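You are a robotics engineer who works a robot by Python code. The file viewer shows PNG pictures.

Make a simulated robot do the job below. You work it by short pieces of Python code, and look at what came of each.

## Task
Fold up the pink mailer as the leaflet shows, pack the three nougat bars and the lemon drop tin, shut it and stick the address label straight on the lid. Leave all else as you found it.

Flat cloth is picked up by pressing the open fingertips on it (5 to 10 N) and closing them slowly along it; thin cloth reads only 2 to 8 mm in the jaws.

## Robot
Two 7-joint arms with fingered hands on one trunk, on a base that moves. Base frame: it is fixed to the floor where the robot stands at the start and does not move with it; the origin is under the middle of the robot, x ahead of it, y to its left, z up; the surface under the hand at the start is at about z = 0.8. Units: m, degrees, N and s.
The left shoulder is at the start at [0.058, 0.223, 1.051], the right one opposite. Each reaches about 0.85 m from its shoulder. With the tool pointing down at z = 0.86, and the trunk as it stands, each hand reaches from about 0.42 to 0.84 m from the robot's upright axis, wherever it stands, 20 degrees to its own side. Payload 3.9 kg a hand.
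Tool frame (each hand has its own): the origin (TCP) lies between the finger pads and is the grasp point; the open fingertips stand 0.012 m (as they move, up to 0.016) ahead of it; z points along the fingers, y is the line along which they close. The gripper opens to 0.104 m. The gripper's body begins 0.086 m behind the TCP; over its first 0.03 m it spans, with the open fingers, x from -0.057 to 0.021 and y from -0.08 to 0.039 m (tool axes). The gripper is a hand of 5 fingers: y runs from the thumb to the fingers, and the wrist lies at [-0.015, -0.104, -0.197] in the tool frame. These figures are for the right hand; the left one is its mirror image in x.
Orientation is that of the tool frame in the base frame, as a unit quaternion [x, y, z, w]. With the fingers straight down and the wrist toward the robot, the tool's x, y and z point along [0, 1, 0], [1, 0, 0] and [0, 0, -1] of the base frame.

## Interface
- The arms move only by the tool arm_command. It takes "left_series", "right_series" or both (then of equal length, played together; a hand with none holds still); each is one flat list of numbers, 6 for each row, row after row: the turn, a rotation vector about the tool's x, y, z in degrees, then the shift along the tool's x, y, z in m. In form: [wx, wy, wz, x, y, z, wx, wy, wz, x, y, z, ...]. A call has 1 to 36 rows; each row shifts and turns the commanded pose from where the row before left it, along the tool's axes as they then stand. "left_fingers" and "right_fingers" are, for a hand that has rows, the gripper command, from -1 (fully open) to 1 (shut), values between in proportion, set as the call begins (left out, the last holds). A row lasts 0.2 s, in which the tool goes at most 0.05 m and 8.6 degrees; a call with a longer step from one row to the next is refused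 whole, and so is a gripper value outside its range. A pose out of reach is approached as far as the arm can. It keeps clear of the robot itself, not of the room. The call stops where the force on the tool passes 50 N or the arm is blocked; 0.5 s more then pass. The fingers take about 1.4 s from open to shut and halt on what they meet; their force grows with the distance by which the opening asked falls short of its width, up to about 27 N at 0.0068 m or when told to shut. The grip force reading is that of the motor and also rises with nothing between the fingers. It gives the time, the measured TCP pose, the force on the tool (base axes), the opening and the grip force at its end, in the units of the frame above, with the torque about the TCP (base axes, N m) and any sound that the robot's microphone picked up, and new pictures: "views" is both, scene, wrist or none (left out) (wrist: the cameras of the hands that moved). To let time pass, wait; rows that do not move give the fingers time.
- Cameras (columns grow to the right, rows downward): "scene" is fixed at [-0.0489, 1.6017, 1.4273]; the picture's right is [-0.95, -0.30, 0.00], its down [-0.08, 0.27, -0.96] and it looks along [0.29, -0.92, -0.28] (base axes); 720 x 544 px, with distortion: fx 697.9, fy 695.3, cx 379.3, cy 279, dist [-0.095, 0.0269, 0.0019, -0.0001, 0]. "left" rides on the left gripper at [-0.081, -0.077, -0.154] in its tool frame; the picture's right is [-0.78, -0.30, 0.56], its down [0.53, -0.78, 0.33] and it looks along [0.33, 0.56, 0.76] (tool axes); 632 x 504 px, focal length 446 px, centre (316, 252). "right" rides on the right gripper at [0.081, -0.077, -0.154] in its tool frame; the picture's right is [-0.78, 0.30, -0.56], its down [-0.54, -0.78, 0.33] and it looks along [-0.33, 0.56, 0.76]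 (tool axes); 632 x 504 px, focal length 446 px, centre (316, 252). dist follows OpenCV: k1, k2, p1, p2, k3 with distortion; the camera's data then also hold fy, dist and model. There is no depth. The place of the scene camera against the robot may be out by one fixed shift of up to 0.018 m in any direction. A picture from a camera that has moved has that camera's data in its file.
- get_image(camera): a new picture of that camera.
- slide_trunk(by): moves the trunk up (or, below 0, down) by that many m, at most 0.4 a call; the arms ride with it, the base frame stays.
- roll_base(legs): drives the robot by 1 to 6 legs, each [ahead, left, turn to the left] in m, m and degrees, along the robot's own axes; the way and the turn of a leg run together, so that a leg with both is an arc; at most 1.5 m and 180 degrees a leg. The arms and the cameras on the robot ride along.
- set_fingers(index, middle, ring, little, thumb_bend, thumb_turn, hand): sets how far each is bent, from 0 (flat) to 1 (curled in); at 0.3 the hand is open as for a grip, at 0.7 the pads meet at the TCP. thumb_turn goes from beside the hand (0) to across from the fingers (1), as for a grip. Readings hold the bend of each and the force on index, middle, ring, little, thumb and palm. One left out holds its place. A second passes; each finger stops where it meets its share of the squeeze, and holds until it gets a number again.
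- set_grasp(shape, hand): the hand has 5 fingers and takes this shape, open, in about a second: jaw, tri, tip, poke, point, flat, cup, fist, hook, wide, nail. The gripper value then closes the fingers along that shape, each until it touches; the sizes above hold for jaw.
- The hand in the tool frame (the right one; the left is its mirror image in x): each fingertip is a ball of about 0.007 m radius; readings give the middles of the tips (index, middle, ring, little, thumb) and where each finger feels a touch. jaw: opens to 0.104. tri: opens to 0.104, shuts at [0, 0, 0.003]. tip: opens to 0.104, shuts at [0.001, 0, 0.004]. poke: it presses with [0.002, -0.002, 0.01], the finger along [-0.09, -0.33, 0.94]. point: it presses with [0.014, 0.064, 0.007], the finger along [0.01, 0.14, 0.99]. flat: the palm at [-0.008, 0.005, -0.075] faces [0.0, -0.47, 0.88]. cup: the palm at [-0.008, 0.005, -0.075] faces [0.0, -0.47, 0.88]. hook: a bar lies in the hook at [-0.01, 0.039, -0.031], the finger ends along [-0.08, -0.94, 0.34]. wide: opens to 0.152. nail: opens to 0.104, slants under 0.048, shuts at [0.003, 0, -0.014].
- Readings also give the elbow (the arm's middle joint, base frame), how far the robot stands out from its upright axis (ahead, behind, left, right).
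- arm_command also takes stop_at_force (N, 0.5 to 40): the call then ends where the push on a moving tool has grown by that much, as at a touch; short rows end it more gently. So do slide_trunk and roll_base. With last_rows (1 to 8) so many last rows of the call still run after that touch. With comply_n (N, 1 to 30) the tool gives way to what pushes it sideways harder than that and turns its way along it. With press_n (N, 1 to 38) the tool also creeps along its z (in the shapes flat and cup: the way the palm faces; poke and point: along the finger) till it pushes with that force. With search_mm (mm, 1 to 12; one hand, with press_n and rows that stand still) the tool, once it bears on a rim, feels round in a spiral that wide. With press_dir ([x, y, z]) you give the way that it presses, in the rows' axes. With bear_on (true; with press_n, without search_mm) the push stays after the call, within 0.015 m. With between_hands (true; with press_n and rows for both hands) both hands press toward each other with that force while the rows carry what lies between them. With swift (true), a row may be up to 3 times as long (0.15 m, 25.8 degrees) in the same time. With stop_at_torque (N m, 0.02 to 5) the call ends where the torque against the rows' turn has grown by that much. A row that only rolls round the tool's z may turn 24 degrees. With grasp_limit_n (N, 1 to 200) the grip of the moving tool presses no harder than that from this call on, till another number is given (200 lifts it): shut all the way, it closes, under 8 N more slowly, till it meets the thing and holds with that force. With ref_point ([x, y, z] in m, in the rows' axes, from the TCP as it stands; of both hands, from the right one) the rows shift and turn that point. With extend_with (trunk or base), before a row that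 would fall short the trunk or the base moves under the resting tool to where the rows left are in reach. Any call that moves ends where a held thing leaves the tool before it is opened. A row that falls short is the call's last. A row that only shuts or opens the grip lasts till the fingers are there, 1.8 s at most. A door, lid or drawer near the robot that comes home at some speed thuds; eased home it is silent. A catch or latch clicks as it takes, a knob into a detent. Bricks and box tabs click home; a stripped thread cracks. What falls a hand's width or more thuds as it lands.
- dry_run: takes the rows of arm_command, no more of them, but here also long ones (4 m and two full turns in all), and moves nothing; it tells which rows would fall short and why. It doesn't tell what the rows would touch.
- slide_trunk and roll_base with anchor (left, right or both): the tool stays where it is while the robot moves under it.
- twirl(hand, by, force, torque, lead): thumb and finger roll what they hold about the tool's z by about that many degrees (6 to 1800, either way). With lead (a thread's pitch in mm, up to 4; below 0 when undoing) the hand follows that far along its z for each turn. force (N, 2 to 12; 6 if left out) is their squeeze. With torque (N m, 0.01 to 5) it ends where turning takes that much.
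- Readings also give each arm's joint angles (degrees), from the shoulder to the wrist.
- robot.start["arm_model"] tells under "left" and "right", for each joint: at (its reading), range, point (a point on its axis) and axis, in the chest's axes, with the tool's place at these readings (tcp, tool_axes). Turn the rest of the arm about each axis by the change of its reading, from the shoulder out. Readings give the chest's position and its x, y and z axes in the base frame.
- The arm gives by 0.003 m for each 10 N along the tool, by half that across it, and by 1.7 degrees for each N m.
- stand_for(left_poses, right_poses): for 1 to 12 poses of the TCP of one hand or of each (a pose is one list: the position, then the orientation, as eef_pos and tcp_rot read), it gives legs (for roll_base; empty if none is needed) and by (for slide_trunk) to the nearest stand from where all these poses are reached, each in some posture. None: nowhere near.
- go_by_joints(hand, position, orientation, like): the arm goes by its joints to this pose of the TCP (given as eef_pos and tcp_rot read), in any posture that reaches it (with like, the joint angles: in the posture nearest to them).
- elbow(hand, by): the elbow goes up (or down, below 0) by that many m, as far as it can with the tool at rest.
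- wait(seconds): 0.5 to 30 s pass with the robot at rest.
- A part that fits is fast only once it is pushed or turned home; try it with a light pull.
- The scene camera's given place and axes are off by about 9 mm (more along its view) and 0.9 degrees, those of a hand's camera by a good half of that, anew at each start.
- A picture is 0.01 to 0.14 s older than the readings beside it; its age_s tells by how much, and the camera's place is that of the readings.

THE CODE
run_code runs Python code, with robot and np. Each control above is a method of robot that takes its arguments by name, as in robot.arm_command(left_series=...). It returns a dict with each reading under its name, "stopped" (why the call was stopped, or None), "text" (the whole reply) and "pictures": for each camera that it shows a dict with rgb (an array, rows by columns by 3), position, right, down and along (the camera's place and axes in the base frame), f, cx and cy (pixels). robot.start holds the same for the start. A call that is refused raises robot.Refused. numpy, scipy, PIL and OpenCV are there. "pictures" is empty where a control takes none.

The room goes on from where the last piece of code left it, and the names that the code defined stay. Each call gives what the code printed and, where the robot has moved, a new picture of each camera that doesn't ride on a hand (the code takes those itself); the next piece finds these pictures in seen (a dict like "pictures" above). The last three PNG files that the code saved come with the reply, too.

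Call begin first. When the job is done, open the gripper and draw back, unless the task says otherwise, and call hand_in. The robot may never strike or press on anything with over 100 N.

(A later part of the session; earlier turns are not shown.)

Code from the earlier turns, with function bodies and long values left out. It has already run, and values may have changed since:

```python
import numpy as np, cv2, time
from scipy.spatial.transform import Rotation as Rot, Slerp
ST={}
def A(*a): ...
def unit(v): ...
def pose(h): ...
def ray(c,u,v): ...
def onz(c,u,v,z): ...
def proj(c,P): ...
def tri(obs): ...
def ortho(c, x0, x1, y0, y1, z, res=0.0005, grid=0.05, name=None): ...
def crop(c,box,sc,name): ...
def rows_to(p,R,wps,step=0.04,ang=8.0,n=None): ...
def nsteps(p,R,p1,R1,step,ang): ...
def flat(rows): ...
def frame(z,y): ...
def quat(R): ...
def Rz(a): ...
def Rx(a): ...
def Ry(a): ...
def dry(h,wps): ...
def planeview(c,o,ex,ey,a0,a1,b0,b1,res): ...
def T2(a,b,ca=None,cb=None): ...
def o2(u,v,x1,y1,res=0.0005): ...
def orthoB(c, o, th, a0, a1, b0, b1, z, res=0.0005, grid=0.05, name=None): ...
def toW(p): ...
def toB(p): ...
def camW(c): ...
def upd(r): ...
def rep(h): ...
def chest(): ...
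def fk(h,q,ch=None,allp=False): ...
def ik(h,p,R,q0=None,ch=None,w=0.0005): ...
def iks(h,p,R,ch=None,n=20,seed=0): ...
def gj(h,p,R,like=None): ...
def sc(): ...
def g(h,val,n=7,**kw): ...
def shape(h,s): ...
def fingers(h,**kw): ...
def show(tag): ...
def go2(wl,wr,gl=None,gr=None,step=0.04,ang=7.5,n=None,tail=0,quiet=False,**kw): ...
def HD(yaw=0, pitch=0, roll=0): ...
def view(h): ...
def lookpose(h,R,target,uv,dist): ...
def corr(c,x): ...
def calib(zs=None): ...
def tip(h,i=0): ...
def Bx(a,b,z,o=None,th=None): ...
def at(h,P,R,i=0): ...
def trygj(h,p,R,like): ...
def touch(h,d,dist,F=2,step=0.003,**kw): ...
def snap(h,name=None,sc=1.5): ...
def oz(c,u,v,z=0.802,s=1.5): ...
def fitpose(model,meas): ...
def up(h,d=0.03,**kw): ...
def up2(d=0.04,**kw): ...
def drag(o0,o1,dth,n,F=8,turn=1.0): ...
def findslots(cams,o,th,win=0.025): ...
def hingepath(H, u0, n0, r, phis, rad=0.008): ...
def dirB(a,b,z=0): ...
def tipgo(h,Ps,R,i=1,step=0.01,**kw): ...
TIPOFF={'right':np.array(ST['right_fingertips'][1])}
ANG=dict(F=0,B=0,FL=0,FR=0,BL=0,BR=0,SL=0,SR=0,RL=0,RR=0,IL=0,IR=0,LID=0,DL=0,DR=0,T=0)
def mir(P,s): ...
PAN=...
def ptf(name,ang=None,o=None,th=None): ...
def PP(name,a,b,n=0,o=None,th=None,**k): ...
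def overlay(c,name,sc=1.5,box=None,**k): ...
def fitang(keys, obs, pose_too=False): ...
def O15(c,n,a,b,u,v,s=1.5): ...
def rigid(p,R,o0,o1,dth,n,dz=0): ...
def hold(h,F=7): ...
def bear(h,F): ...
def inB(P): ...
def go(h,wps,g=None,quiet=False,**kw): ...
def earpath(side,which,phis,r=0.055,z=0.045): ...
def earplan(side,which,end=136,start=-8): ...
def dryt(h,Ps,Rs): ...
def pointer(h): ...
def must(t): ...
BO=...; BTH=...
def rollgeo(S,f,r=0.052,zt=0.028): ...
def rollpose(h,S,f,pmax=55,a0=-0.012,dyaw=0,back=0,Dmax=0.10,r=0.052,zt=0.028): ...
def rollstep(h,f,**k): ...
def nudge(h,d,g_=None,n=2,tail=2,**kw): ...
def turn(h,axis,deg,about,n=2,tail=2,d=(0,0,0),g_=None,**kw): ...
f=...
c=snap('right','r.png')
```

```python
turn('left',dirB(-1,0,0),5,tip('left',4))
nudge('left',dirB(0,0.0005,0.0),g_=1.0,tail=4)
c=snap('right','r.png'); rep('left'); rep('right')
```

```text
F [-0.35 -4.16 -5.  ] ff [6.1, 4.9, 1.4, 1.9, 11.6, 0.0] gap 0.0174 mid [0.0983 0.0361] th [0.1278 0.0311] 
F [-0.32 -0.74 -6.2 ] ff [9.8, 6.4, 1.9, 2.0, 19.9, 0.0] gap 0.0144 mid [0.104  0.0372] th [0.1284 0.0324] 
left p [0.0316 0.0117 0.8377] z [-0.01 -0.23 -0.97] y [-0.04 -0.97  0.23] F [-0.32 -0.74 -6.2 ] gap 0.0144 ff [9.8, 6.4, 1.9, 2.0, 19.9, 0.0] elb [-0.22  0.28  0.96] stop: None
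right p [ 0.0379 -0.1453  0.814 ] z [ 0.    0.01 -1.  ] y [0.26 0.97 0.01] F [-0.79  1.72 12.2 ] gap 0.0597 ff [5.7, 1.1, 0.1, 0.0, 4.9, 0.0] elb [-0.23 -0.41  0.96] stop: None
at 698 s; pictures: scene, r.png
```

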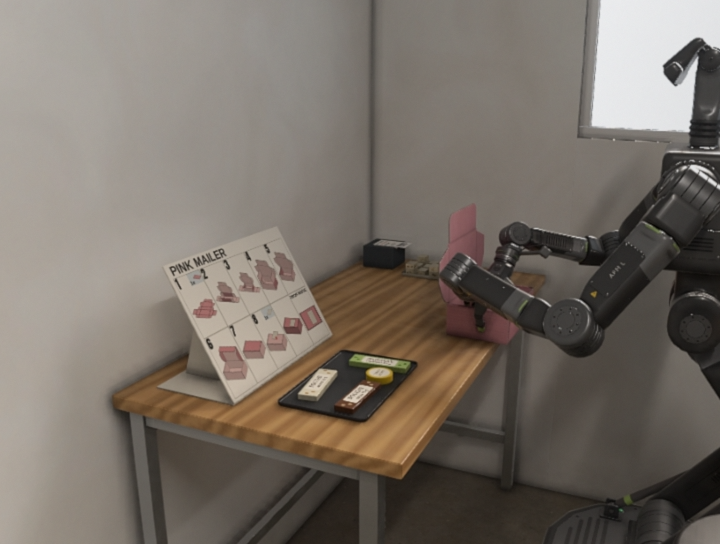

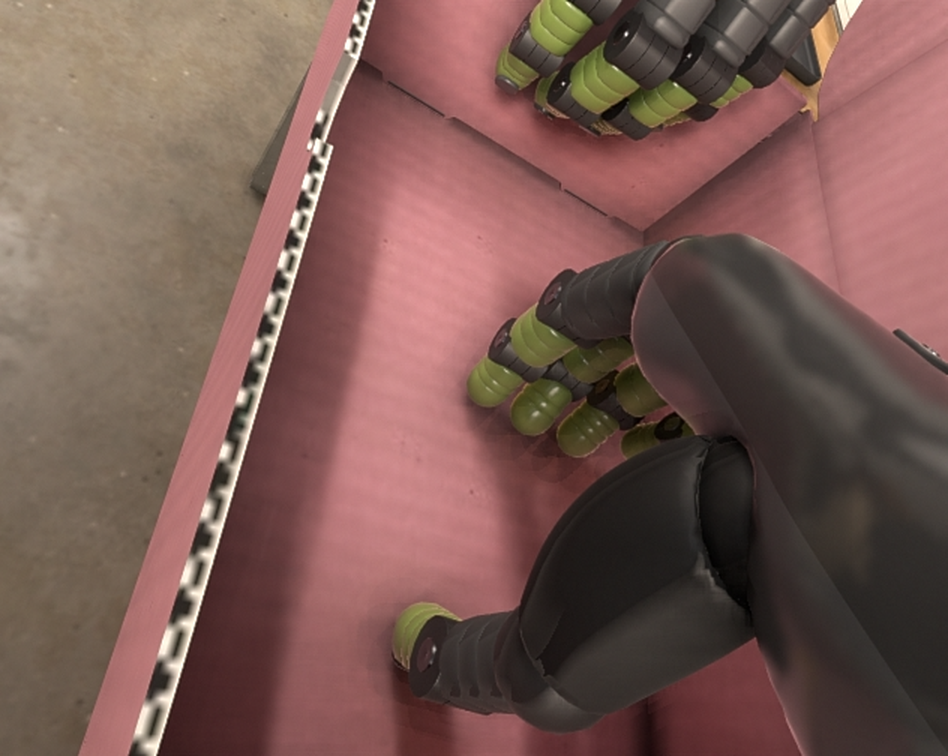

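```python
turn('left',dirB(-1,0,0),5,tip('left',1))
g('left',1,4); rep('left'); print(inB(tip('left',1)),inB(tip('left',4)),inB(tip('left',0)))
c=snap('right','r.png')
```

```text
F [-0.8   1.82 -5.1 ] ff [7.0, 4.9, 0.8, 3.8, 18.9, 0.0] gap 0.0134 mid [0.1078 0.0379] th [0.1281 0.0318] 
left p [0.0326 0.0135 0.8368] z [-0.01 -0.31 -0.95] y [-0.04 -0.95  0.31] F [-0.84  2.12 -5.2 ] gap 0.0128 ff [6.8, 4.7, 0.8, 3.6, 18.7, 0.0] elb [-0.23  0.28  0.95] stop: None
[-0.0014  0.1096  0.0375] [-0.0104  0.1282  0.0318] [-0.0176  0.1086  0.0365]
at 700 s; pictures: scene, r.png
```

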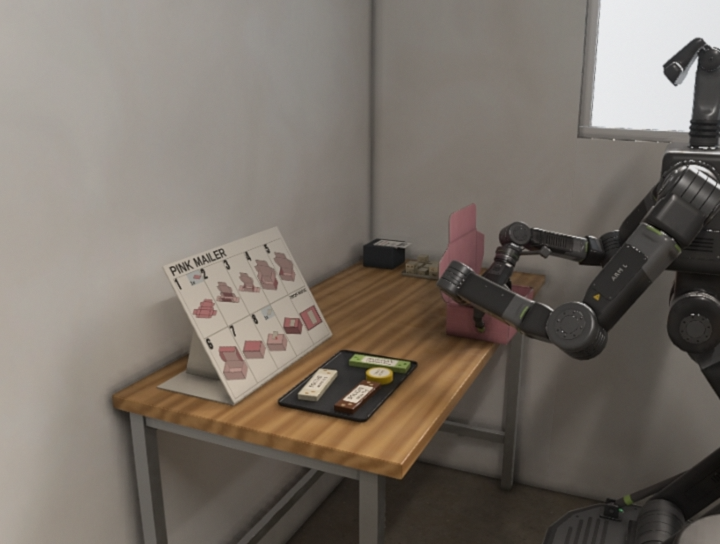

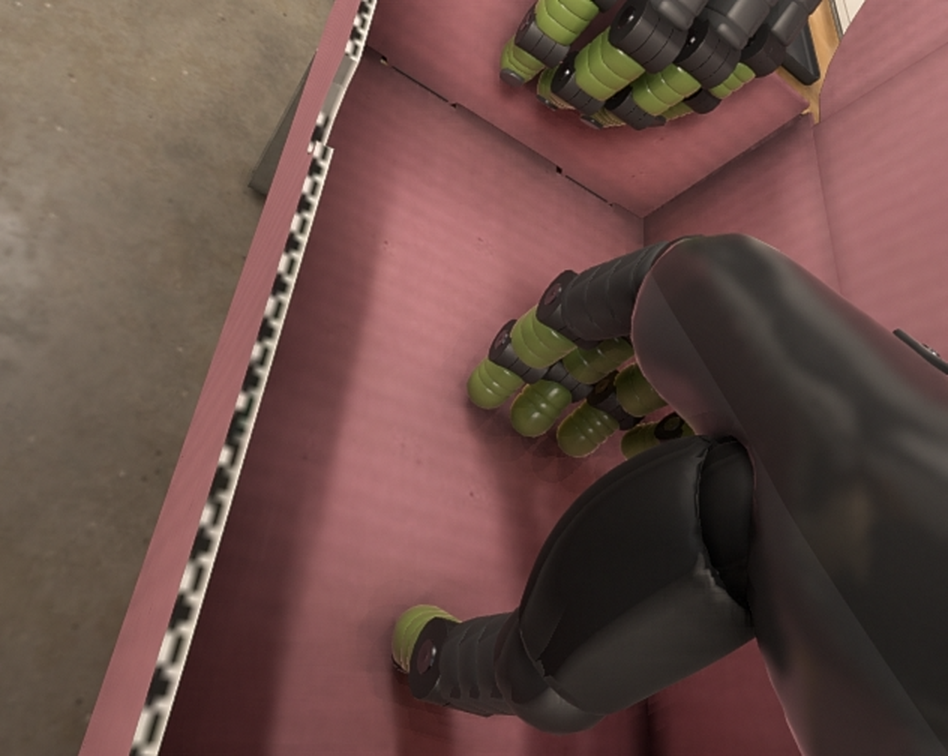

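```python
nudge('left',A(0,0,-0.003),tail=4)
nudge('left',A(0,0,-0.002),tail=4)
c=snap('right','r.png')
```

```text
F [-1.31  0.96  0.1 ] ff [7.9, 6.3, 1.5, 4.7, 20.7, 0.0] gap 0.0118 mid [0.1088 0.0356] th [0.1259 0.0307] 
F [-2.2   1.67  4.4 ] ff [7.7, 6.2, 2.5, 4.6, 22.5, 0.0] gap 0.0113 mid [0.1088 0.0353] th [0.1259 0.0304]
at 703 s; pictures: scene, r.png
```

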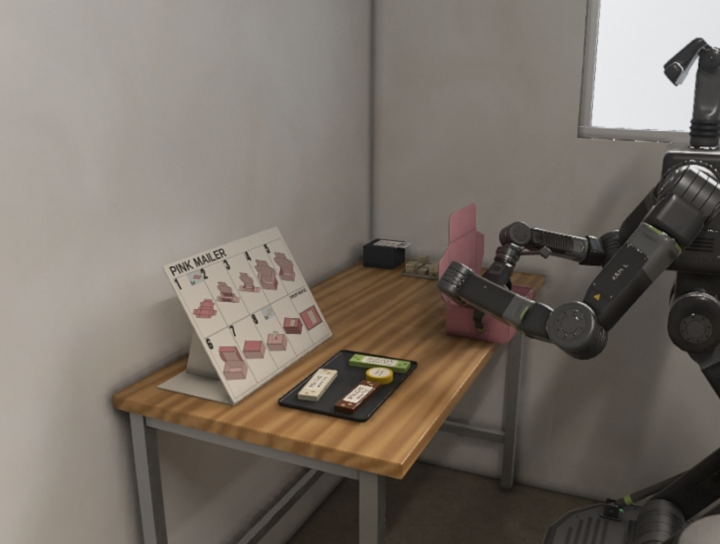

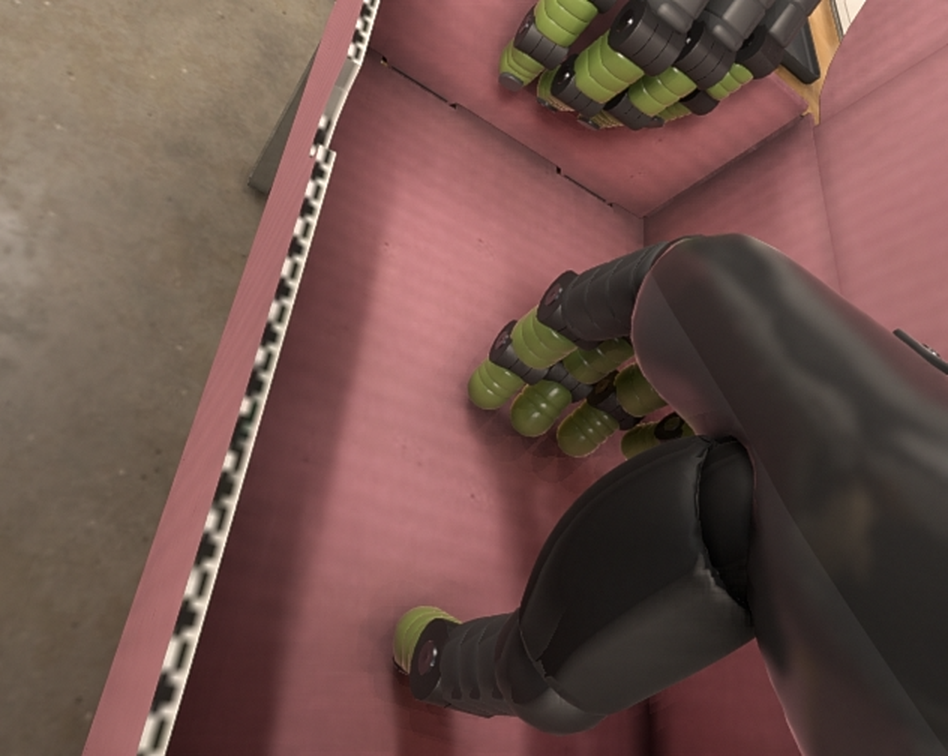

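```python
nudge('left',A(0,0,0),g_=0.75,tail=4)
nudge('left',A(0,0,0),g_=0.4,tail=4)
c=snap('right','r.png'); c=snap('left','l.png')
```

```text
F [ 1.31 -0.96  0.7 ] ff [0.6, 0.7, 0.4, 0.6, 1.7, 0.0] gap 0.0157 mid [0.1061 0.0362] th [0.1293 0.0302] 
   >> heard: click, click
F [-0.14  0.39  0.3 ] ff [0.0, 0.0, 0.0, 0.0, 0.1, 0.0] gap 0.0315 mid [0.0978 0.0378] th [0.1405 0.0238] 
   >> heard: click, click
at 707 s; pictures: scene, r.png, l.png
```

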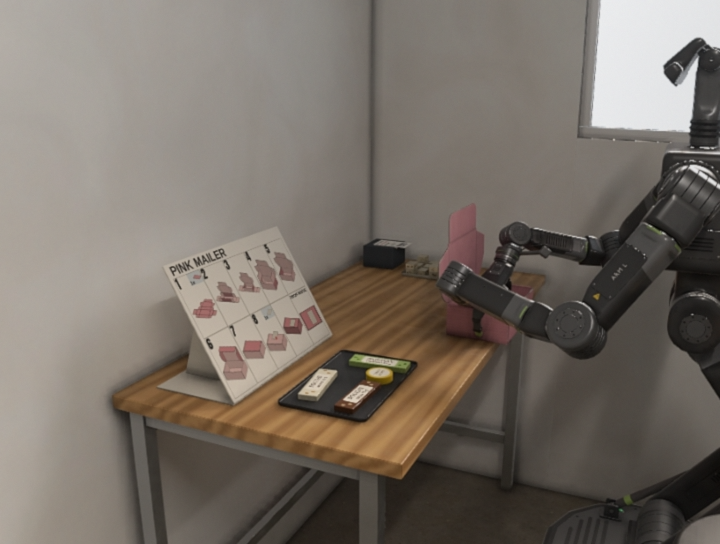

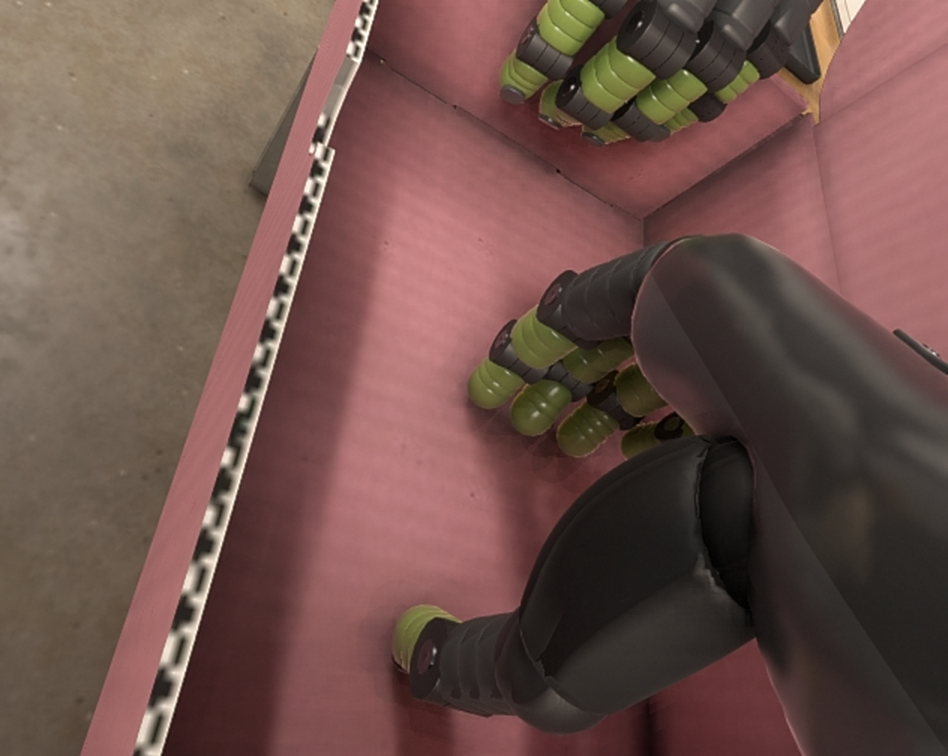

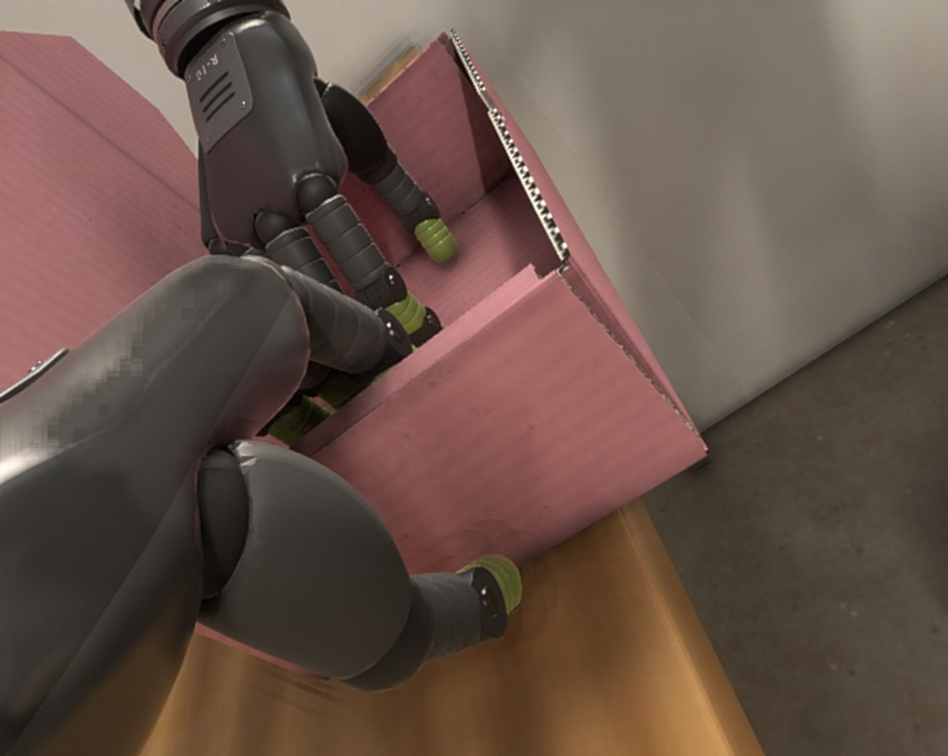

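```python
ANG.update(SL=90,RL=90,IL=90,F=90,B=88,FL=91,BL=91,FR=91,BR=91)
go('left',(Bx(-0.012,0.116,0.85),HD(BTH-88,5)),g=0.2,step=0.005,ang=3,stop_at_force=3)
p,R=pose('right')
w=[(p+A(0,0,0.03),R),(p+A(0,-0.01,0.11),R),(p+A(-0.02,-0.12,0.15),R)]
must(dry('right',w)); go('right',w,step=0.015)
c=snap('right'); overlay(c,'r.png'); c=snap('left'); overlay(c,'l.png')
```

```text
left p [0.0302 0.0082 0.8496] z [ 0.  -0.1 -1. ] y [ 0.02 -1.    0.1 ] F [-0.38 -0.24 -0.4 ] gap 0.0422 ff [0.1, 0.0, 0.0, 0.1, 0.1, 0.1] elb [-0.21  0.28  0.97] stop: None
right p [ 0.0153 -0.2672  0.9567] z [ 0.01 -0.   -1.  ] y [0.26 0.97 0.  ] F [ 0.09  0.11 -0.2 ] gap 0.0647 ff [0.0, 0.0, 0.0, 0.0, 0.0, 0.1] elb [-0.24 -0.49  1.02] stop: None
at 714 s; pictures: scene, r.png, l.png
```

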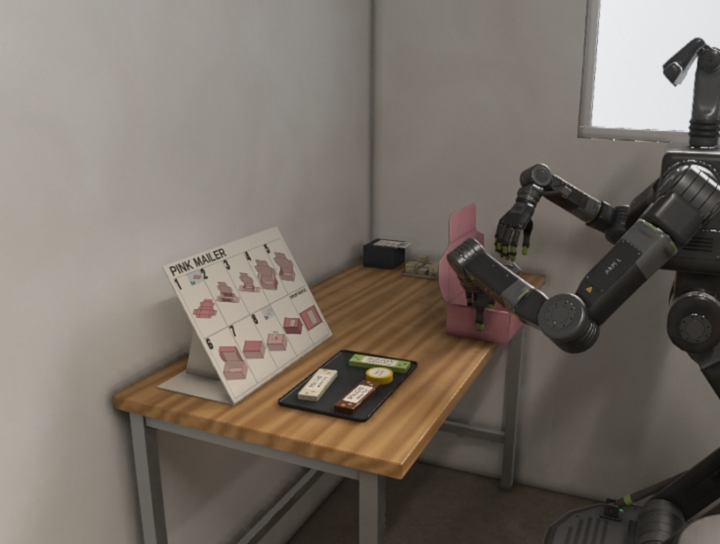

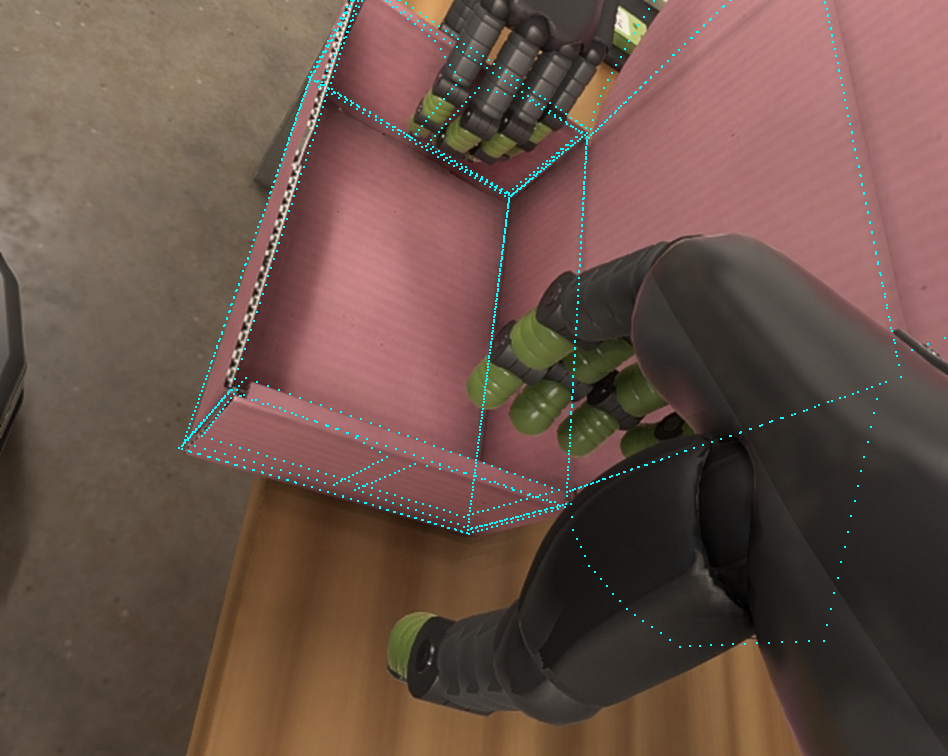

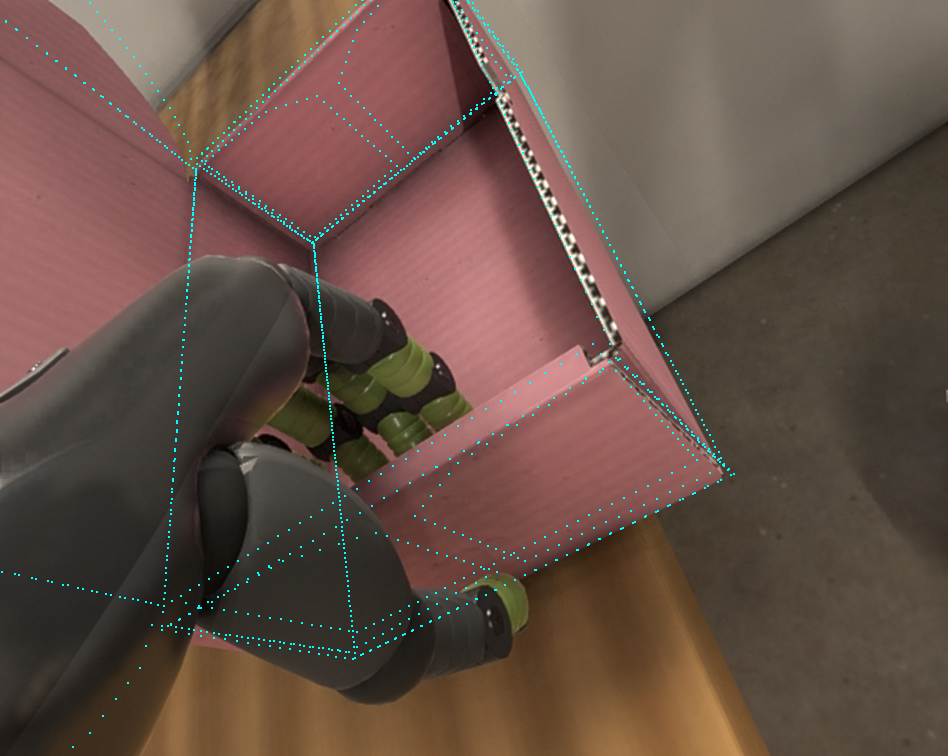

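```python
for k in ('LID','DL','DR','T'): print(k,PAN[k])
g('left',1,8,grasp_limit_n=9); rep('left')
p,R=pose('left')
w=rigid(p,R,BO,(0.105,-0.05),0-BTH,4,dz=0.0005)
must(dry('left',w))
go('left',w,step=0.006,ang=2)
p1,R1=pose('left')
dth=np.degrees(Rot.from_matrix(R1@R.T).as_rotvec()[2]); BO=(p1+Rz(dth)@(A(BO[0],BO[1],p[2])-p))[:2]; BTH+=dth; print(BO,BTH)
nudge('left',A(0,0,0),g_=0.2,tail=4)
c=snap('right'); overlay(c,'r.png'); c=snap('left'); overlay(c,'l.png')
```

```text
LID ('B', (0.154, 0), (1, 0), [(0.154, -0.114), (0.306, -0.114), (0.306, 0.114), (0.154, 0.114)])
DL ('LID', (0, 0.114), (0, 1), [(0.156, 0.114), (0.16, 0.133), (0.172, 0.15), (0.195, 0.169), (0.221, 0.183), (0.273, 0.183), (0.3, 0.114)])
DR ('LID', (0, -0.114), (0, -1), [(0.156, -0.114), (0.16, -0.133), (0.172, -0.15), (0.195, -0.169), (0.221, -0.183), (0.273, -0.183), (0.3, -0.114)])
T ('LID', (0.306, 0), (1, 0), [(0.306, -0.107), (0.362, -0.107), (0.375, -0.101), (0.38, -0.088), (0.38, 0.088), (0.375, 0.101), (0.362, 0.107), (0.306, 0.107)])
left p [0.0309 0.0077 0.8495] z [ 0.  -0.1 -1. ] y [ 0.02 -1.    0.1 ] F [ 0.2   0.02 -0.1 ] gap 0.0051 ff [5.0, 2.4, 0.3, 0.5, 8.1, 0.1] elb [-0.21  0.28  0.97] stop: None
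left p [0.0914 0.0646 0.849 ] z [-0.   -0.09 -1.  ] y [ 0.05 -0.99  0.09] F [ 0.08 -0.7  -0.1 ] gap 0.005 ff [4.9, 2.5, 0.3, 0.7, 8.4, 0.0] elb [-0.18  0.29  1.  ] stop: None
[ 0.1034 -0.0496] -0.22597569683543517
F [0.98 0.21 0.2 ] ff [0.1, 0.0, 0.0, 0.0, 0.0, 0.0] gap 0.0408 mid [0.0862 0.047 ] th [0.1431 0.0426]
at 723 s; pictures: scene, r.png, l.png
```

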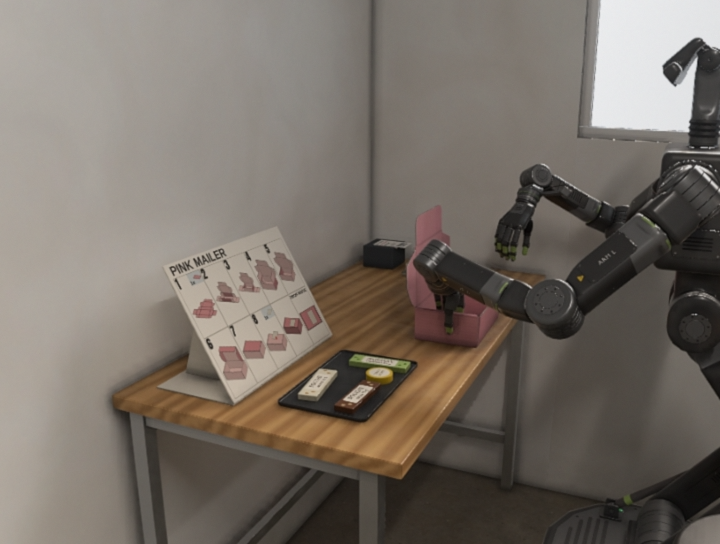

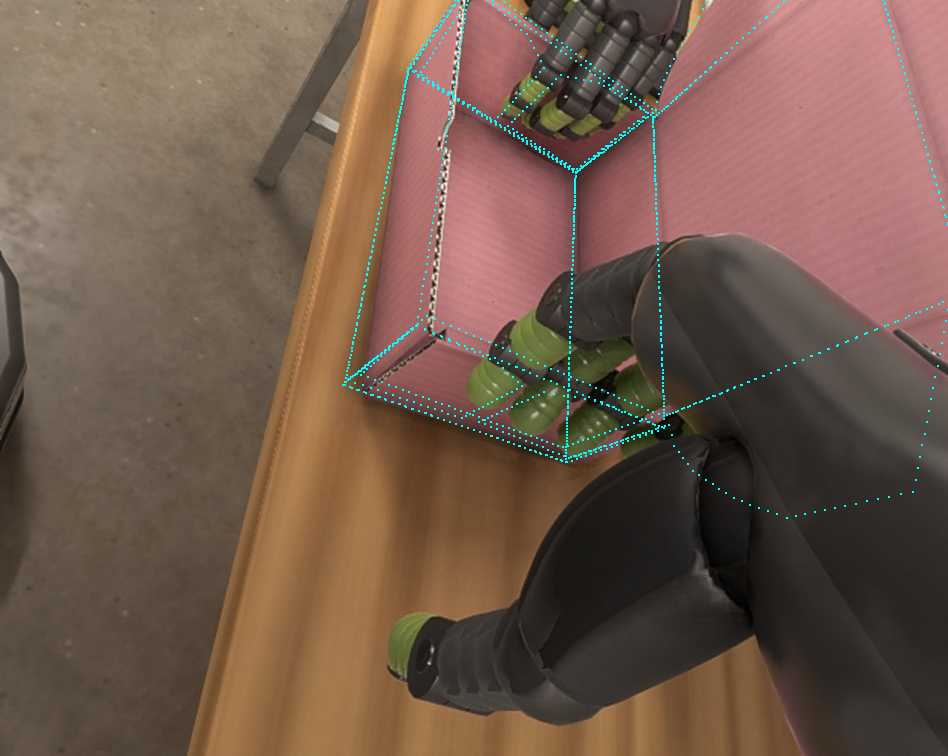

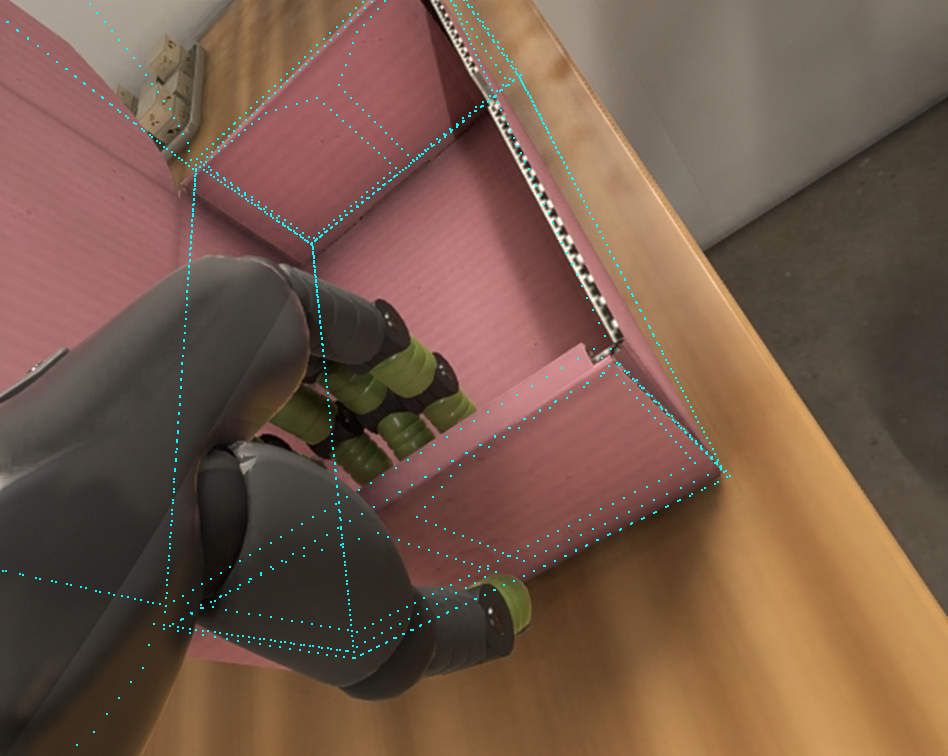

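```python
p,R=pose('left')
w=[(p+A(0,0,0.05),R),(p+A(-0.03,0.02,0.09),R),(A(0.0,0.17,0.99),HD(-70,35))]
must(dry('left',w)); go('left',w,step=0.02)
w=[(A(0.0,-0.28,0.99),HD(70,35))]
must(dry('right',w)); go('right',w,step=0.02)
cr=snap('right'); overlay(cr,'r.png'); cl=snap('left'); overlay(cl,'l.png')
```

```text
left p [-0.0006  0.1686  0.9894] z [ 0.2  -0.54 -0.82] y [ 0.28 -0.77  0.58] F [-0.2  -0.02 -0.5 ] gap 0.0408 ff [0.0, 0.0, 0.0, 0.0, 0.0, 0.0] elb [-0.33  0.38  0.97] stop: None
right p [ 0.0026 -0.2804  0.9888] z [ 0.19  0.54 -0.82] y [0.28 0.77 0.57] F [-0.82  0.11  0.  ] gap 0.0647 ff [0.0, 0.0, 0.1, 0.0, 0.0, 0.0] elb [-0.33 -0.48  0.97] stop: None
at 729 s; pictures: scene, r.png, l.png
```

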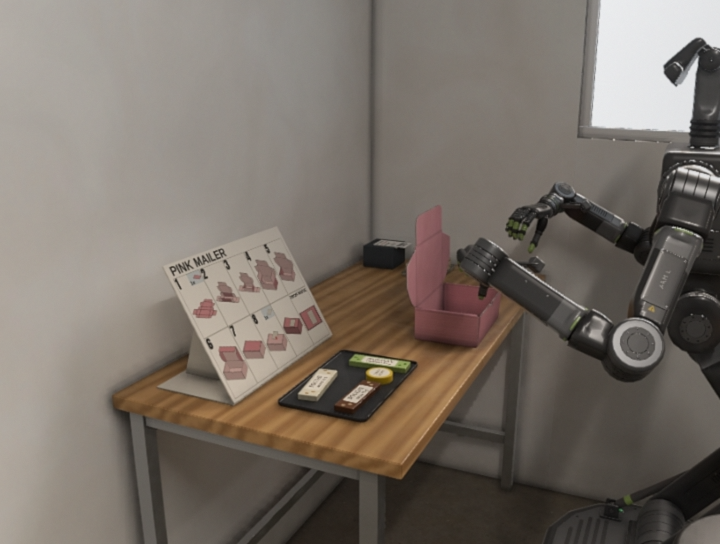

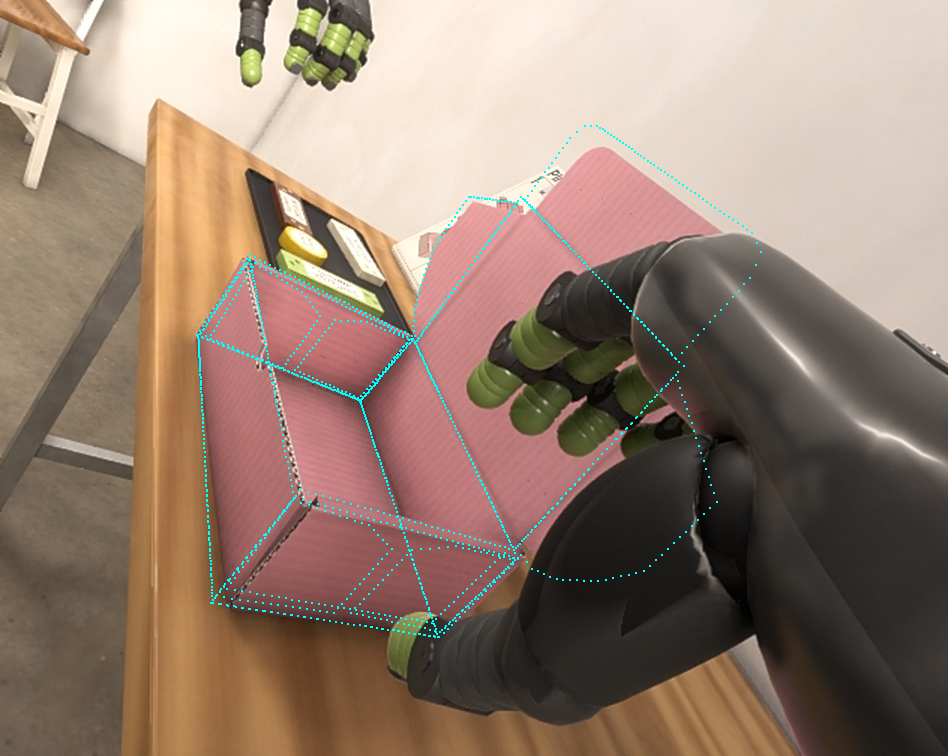

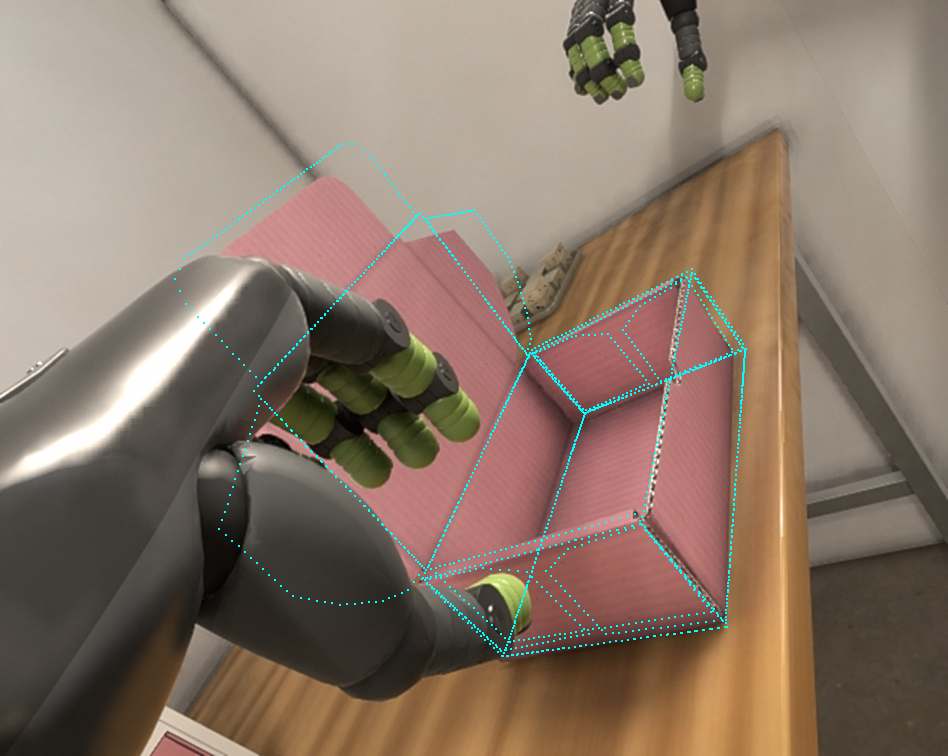

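```python
print(PAN['F'],PAN['B'],PAN['SL'],PAN['RL'],PAN['IL'])
fa=min(a for a,b in PAN['F'][3]); fb=max(b for a,b in PAN['F'][3]); print(fa,fb)
obs=[O15(cr,'F',fa,-fb,302,503),O15(cr,'F',fa,fb,247,262),O15(cl,'F',fa,fb,648,518),O15(cl,'F',fa,-fb,685,277),
     O15(cr,'F',-0.076,-fb,226,603),O15(cr,'F',-0.076,fb,201,336),O15(cl,'F',-0.076,fb,725,619),
     O15(cl,'DR',0.273,-0.183,455,231),O15(cl,'DR',0.3,-0.114,408,242),O15(cr,'DL',0.273,0.183,470,202),O15(cr,'DL',0.3,0.114,521,207),
     O15(cl,'LID',0.154,-0.114,518,358),O15(cr,'LID',0.154,-0.114,526,551),O15(cr,'LID',0.154,0.114,416,338),O15(cl,'LID',0.154,0.114,421,574)]
x=fitang(['F','B','LID'],obs,True)
ANG.update(F=x[0],B=x[1],LID=x[2]); BO=x[3:5]/1000; BTH=x[5]
overlay(cr,'r.png'); overlay(cl,'l.png')
```

```text
('base', (-0.076, 0), (-1, 0), [(-0.076, -0.12), (-0.153, -0.12), (-0.153, 0.12), (-0.076, 0.12)]) ('base', (0.076, 0), (1, 0), [(0.076, -0.12), (0.154, -0.12), (0.154, 0.12), (0.076, 0.12)]) ('base', (0, 0.122), (0, 1), [(-0.077, 0.122), (-0.077, 0.201), (0.077, 0.201), (0.077, 0.122)]) ('SL', (0, 0.201), (0, 1), [(-0.073, 0.201), (-0.073, 0.208), (0.073, 0.208), (0.073, 0.201)]) ('RL', (0, 0.208), (0, 1), [(-0.073, 0.208), (-0.07, 0.283), (0.07, 0.283), (0.073, 0.208)])
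-0.153 0.12
{'F': np.float64(87.7), 'B': np.float64(86.0), 'LID': np.float64(3.0)} [107.3328 -48.4663   1.8864] res [ 1.7  0.5 -0.8 -2.7  0.1  0.9  0.3 -0.9  1.6  1.3 -2.1  1.3  1.   0.9  0.2 -4.2 -1.8 -5.2  2.6 -1.7  3.   1.2 -0.1  4.1 -2.  -1.8  0.   2.3  0.3  1.7]
at 729 s; pictures: r.png, l.png
```

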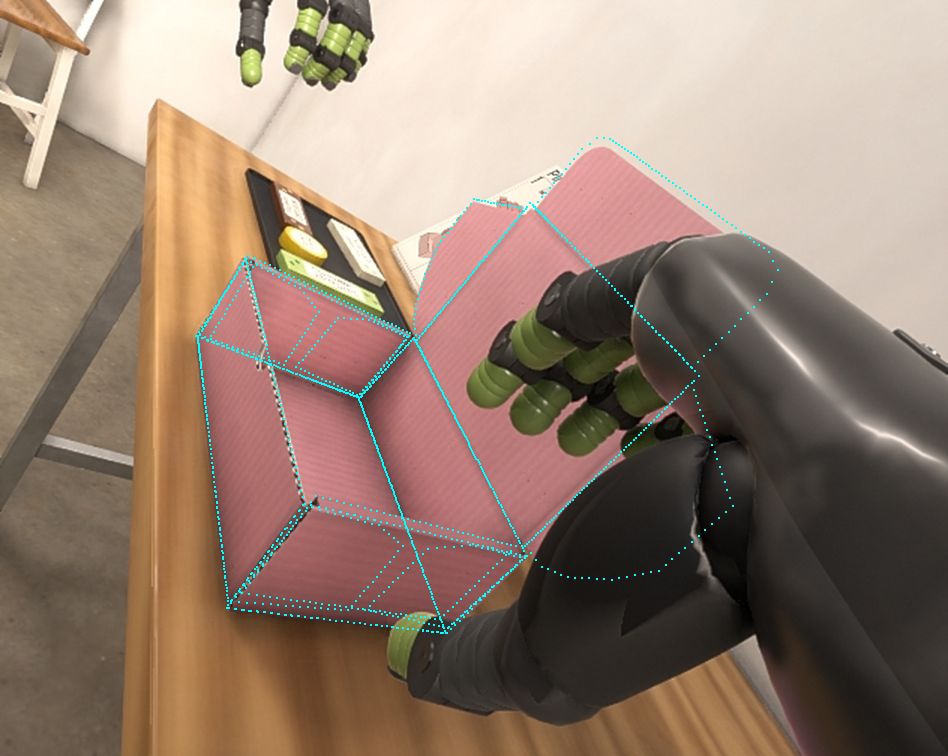

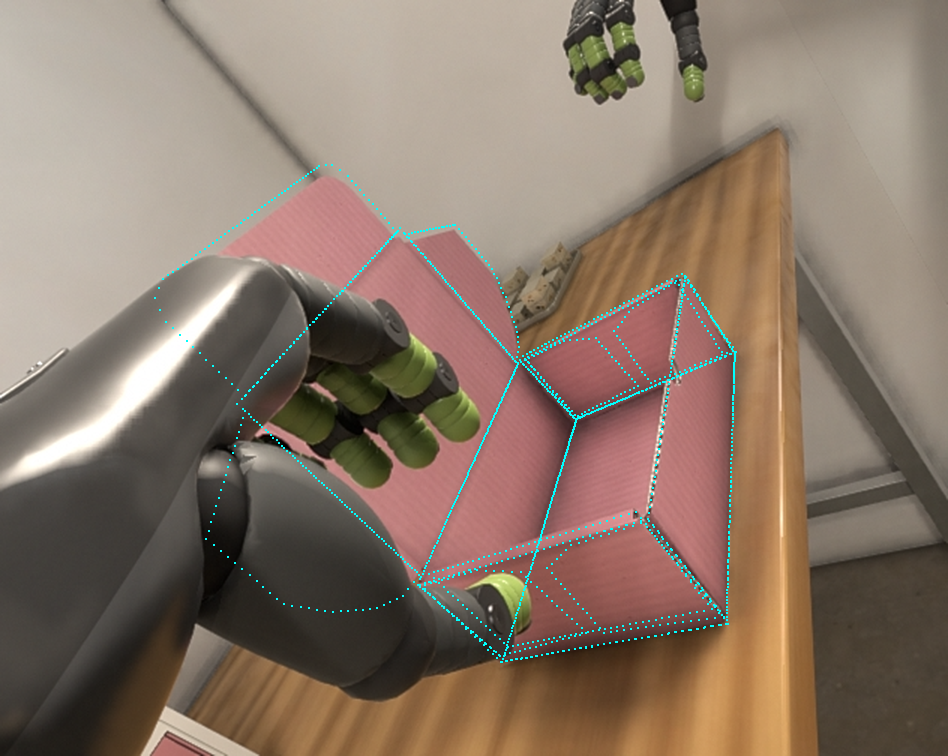

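```python
def shiftpan(n,d,par=True):
    pa,hp,u,poly=PAN[n]; PAN[n]=(pa,(hp[0]+d if u[0] else hp[0],hp[1]),u,[(a+d,b) for a,b in poly])
for n in ('LID','DL','DR','T'): shiftpan(n,-0.003)
PAN['B']=('base',(0.076,0),(1,0),[(0.076,-0.12),(0.151,-0.12),(0.151,0.12),(0.076,0.12)])
PAN['T']=('LID',(0.303,0),(1,0),[(0.303,-0.107),(0.355,-0.107),(0.366,-0.102),(0.372,-0.09),(0.372,0.09),(0.366,0.102),(0.355,0.107),(0.303,0.107)])
obs=[(c,n,a-0.003 if n in('LID','DL','DR') else a,b,u,v) for c,n,a,b,u,v in obs]
x=fitang(['F','B','LID'],obs,True)
ANG.update(F=x[0],B=x[1],LID=x[2]); BO=x[3:5]/1000; BTH=x[5]
print(inB(PP('LID',0.151,0)),inB(PP('LID',0.303,0)),inB(PP('LID',0.25,0.114,0.01)))
pointer('left')
R=HD(BTH+83)
w=[(Bx(-0.01,-0.10,0.96),R),(Bx(0.004,-0.02,0.93),R)]
must(dry('right',w+[(Bx(0.01,-0.02,0.816),R)]))
go('right',w,g=-0.2,step=0.02)
go('right',(Bx(0.010,-0.02,0.826),R),step=0.006,stop_at_force=2)
hold('right',12)
cl=snap('left'); overlay(cl,'l.png')
```

```text
{'F': np.float64(87.5), 'B': np.float64(85.3), 'LID': np.float64(4.0)} [107.654  -48.4639   1.8888] res [ 1.7  0.5 -0.9 -2.7  0.1  0.9  0.3 -0.9  2.   1.3 -1.8  1.4  0.6  1.   1.6 -2.4 -0.1 -3.2  1.3  0.2  1.4  3.3  0.8  6.1 -3.5  0.5 -0.8  4.3  1.8  4. ]
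[0.0821 0.     0.0748] [0.0839 0.     0.2267] [0.0732 0.114  0.1739]
[[-0.0115, 0.0942, -0.0233], [0.0105, -0.0075, -0.0573], [0.0254, -0.01, -0.0629], [0.0374, -0.0102, -0.0668], [-0.0375, -0.0663, -0.0056]] [0.01, 1.0, 1.0, 1.0, 0.22, 0.76]
right p [ 0.1115 -0.0681  0.9295] z [-0. -0. -1.] y [ 0.09  1.   -0.  ] F [-0.27 -0.33  0.4 ] gap 0.0647 ff [0.0, 0.0, 0.1, 0.0, 0.1, 0.1] elb [-0.12 -0.33  1.03] stop: None
right p [ 0.1186 -0.0667  0.8267] z [ 0.  0. -1.] y [0.09 1.   0.  ] F [ 0.33 -0.27  0.2 ] gap 0.0647 ff [0.1, 0.1, 0.0, 0.0, 0.0, 0.1] elb [-0.14 -0.32  1.01] stop: None
STOP right stopped in row 6 (right hand): the force on the tool changed by as much as was asked; the commanded pose now lies on the row's line, as far along as the tool got
right p [ 0.119  -0.0669  0.814 ] z [ 0.01  0.   -1.  ] y [0.09 1.   0.  ] F [-0.39 -0.14 12.1 ] gap 0.0644 ff [2.2, 3.5, 0.0, 0.1, 5.9, 0.0] elb [-0.15 -0.31  1.  ] stop: None
at 747 s; pictures: scene, l.png
```

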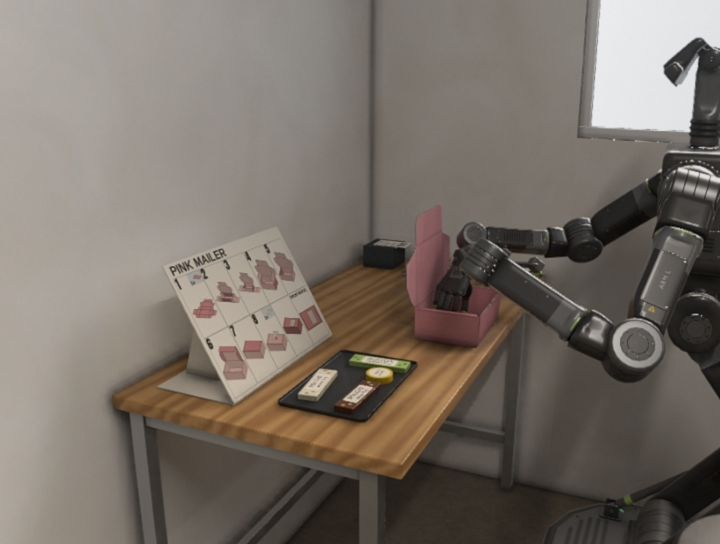

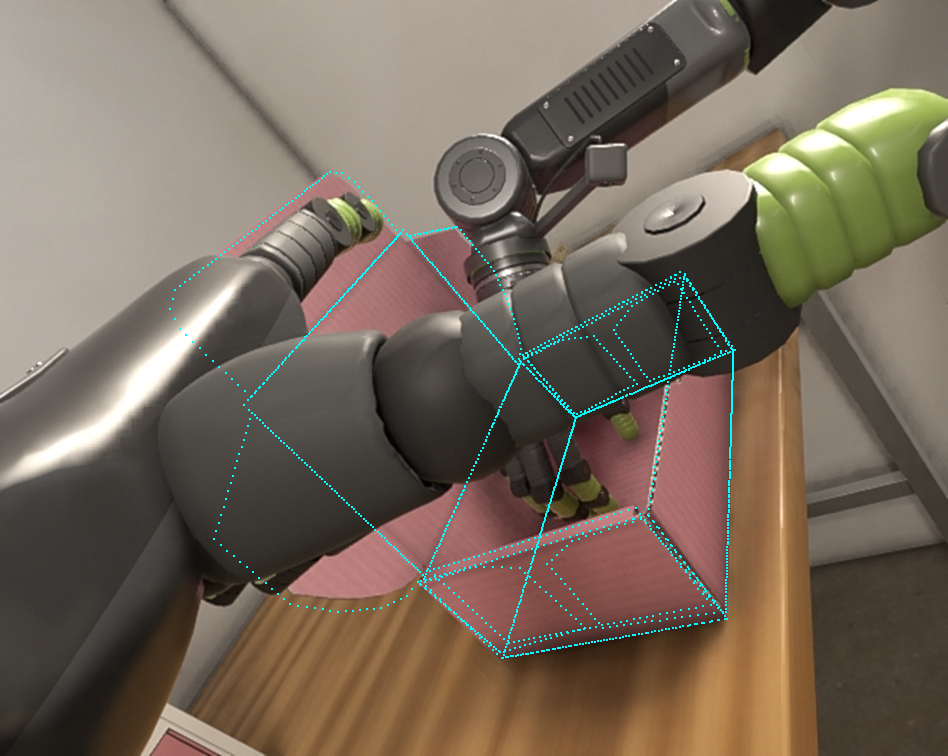

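```python
shape('left','point'); upd(robot.wait(seconds=1.0))
print(ST['left_fingertips'],ST['left_bend'])
TIPOFF['left']=np.array(ST['left_fingertips'][0])
def flappath(h,phis,r=0.05,rho=0.095,lean=0.0):
    s=1 if h=='left' else -1
    return hingepath(Bx(0.083-lean,s*0.114,0.875+rho),dirB(0,s,0),dirB(-1,0,0),r,phis,rad=0.0085)
Rl=HD(BTH-85,55)
P=flappath('left',[-18,0,20,40,60,80,100])
pre=[P[0]+dirB(-0.08,0.09,0.03),P[0]+dirB(0.0,0.06,0.02)]
print(dryt('left',pre+P,Rl))
q=ST['left_joint angles']
for Q in pre+P:
    q,e,a,pts=ik('left',Q-Rl@TIPOFF['left'],Rl,q); print(inB(Q),q.round(0),round(e,4),pts[3],pts[5])
```

```text
[[-0.0141, 0.063, -0.0004], [0.0105, -0.0075, -0.0573], [0.0254, -0.01, -0.0629], [0.0374, -0.0102, -0.0668], [-0.0181, 0.0307, -0.0268]] [0.29, 1.0, 1.0, 1.0, 0.99, 0.87]
left hand would fall short: row 1, 2, 3, 4, 5, 6 (row 1: the arm is stretched; short by 0.007 m and 1.0 degrees; another posture of the arm reaches the last pose; with extend_with the robot looks for a place from which the rows are in reach)
[0.0265 0.2489 0.199 ] [  63.   27.  -10.    7.  107. -109. -109.] 0.0052 [-0.133   0.3209  1.0905] [0.1143 0.457  0.9803]
[0.1065 0.2189 0.189 ] [  65.   23.  -11.    7.  107.  -95. -109.] 0.0322 [-0.119   0.298   1.0968] [0.1411 0.413  0.9922]
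[0.1065 0.1589 0.169 ] [  64.   18.  -16.    7.  111.  -92. -110.] 0.0271 [-0.113   0.2699  1.085 ] [0.1527 0.3589 0.9697]
[0.0915 0.164  0.169 ] [  63.   19.  -17.    7.  113.  -94. -111.] 0.0219 [-0.1153  0.2737  1.0828] [0.1483 0.3663 0.9654]
[0.0739 0.1639 0.169 ] [  63.   19.  -18.    7.  114.  -96. -111.] 0.015 [-0.1172  0.2753  1.0798] [0.1445 0.3693 0.9596]
[0.0574 0.1578 0.169 ] [  62.   19.  -20.    7.  116.  -98. -111.] 0.0078 [-0.1183  0.2738  1.0764] [0.1426 0.3664 0.9531]
[0.0439 0.1464 0.169 ] [  62.   18.  -20.    7.  116. -100. -111.] 0.0011 [-0.1182  0.2692  1.0731] [0.1426 0.3577 0.9468]
[0.0352 0.1311 0.169 ] [  52.   20.  -18.   27.  118.  -94. -103.] 0.0 [-0.1477  0.2802  1.0304] [0.1365 0.3425 0.9457]
[0.0323 0.1137 0.169 ] [  49.   19.  -18.   33.  118.  -91. -100.] 0.0 [-0.1565  0.2777  1.0172] [0.1342 0.3251 0.9457]
at 749 s; pictures: scene
```

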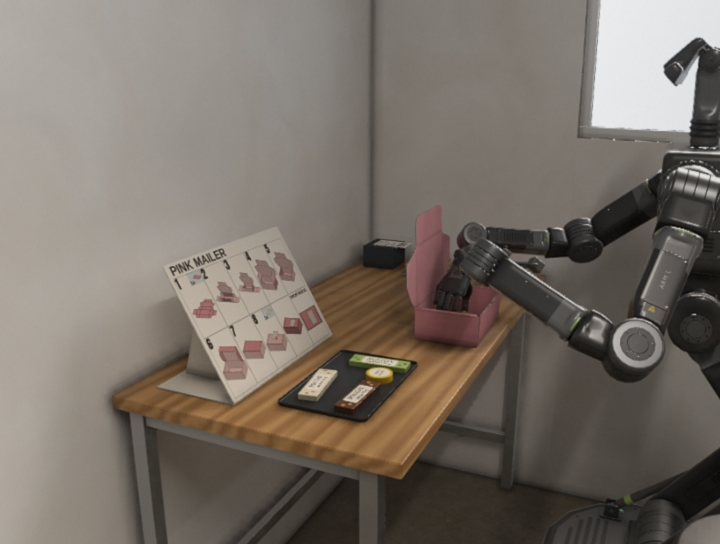

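```python
Rl=HD(BTH-66,52)
P=flappath('left',[-18,0,20,40,60,80,100])
pre=[P[0]+dirB(-0.10,0.08,0.03),P[0]+dirB(0.0,0.055,0.01)]
t=dryt('left',pre+P,Rl); print(t); must(t)
tipgo('left',pre,Rl,step=0.025)
tipgo('left',P[0],Rl,step=0.008,stop_at_force=2)
print(ST['left_joint angles'],inB(tip('left',0)))
cl=snap('left'); overlay(cl,'l.png');cr=snap('right'); overlay(cr,'r.png')
```

```text
every row is in reach
left p [0.2042 0.2103 0.9298] z [ 0.34 -0.71 -0.62] y [ 0.27 -0.56  0.79] F [ 0.4   0.95 -0.4 ] gap 0.0001 ff [0.0, 0.1, 0.1, 0.0, 0.0, 0.1] elb [-0.15  0.3   1.04] stop: None
left p [0.2048 0.1524 0.9211] z [ 0.34 -0.71 -0.61] y [ 0.27 -0.55  0.79] F [-0.35 -0.44 -0.2 ] gap 0.0001 ff [0.0, 0.1, 0.0, 0.1, 0.0, 0.0] elb [-0.17  0.27  1.  ] stop: None
[45.3, 18.8, -0.8, 39.5, 104.0, -78.3, -94.4] [0.1066 0.1569 0.1702]
at 754 s; pictures: scene, l.png, r.png
```

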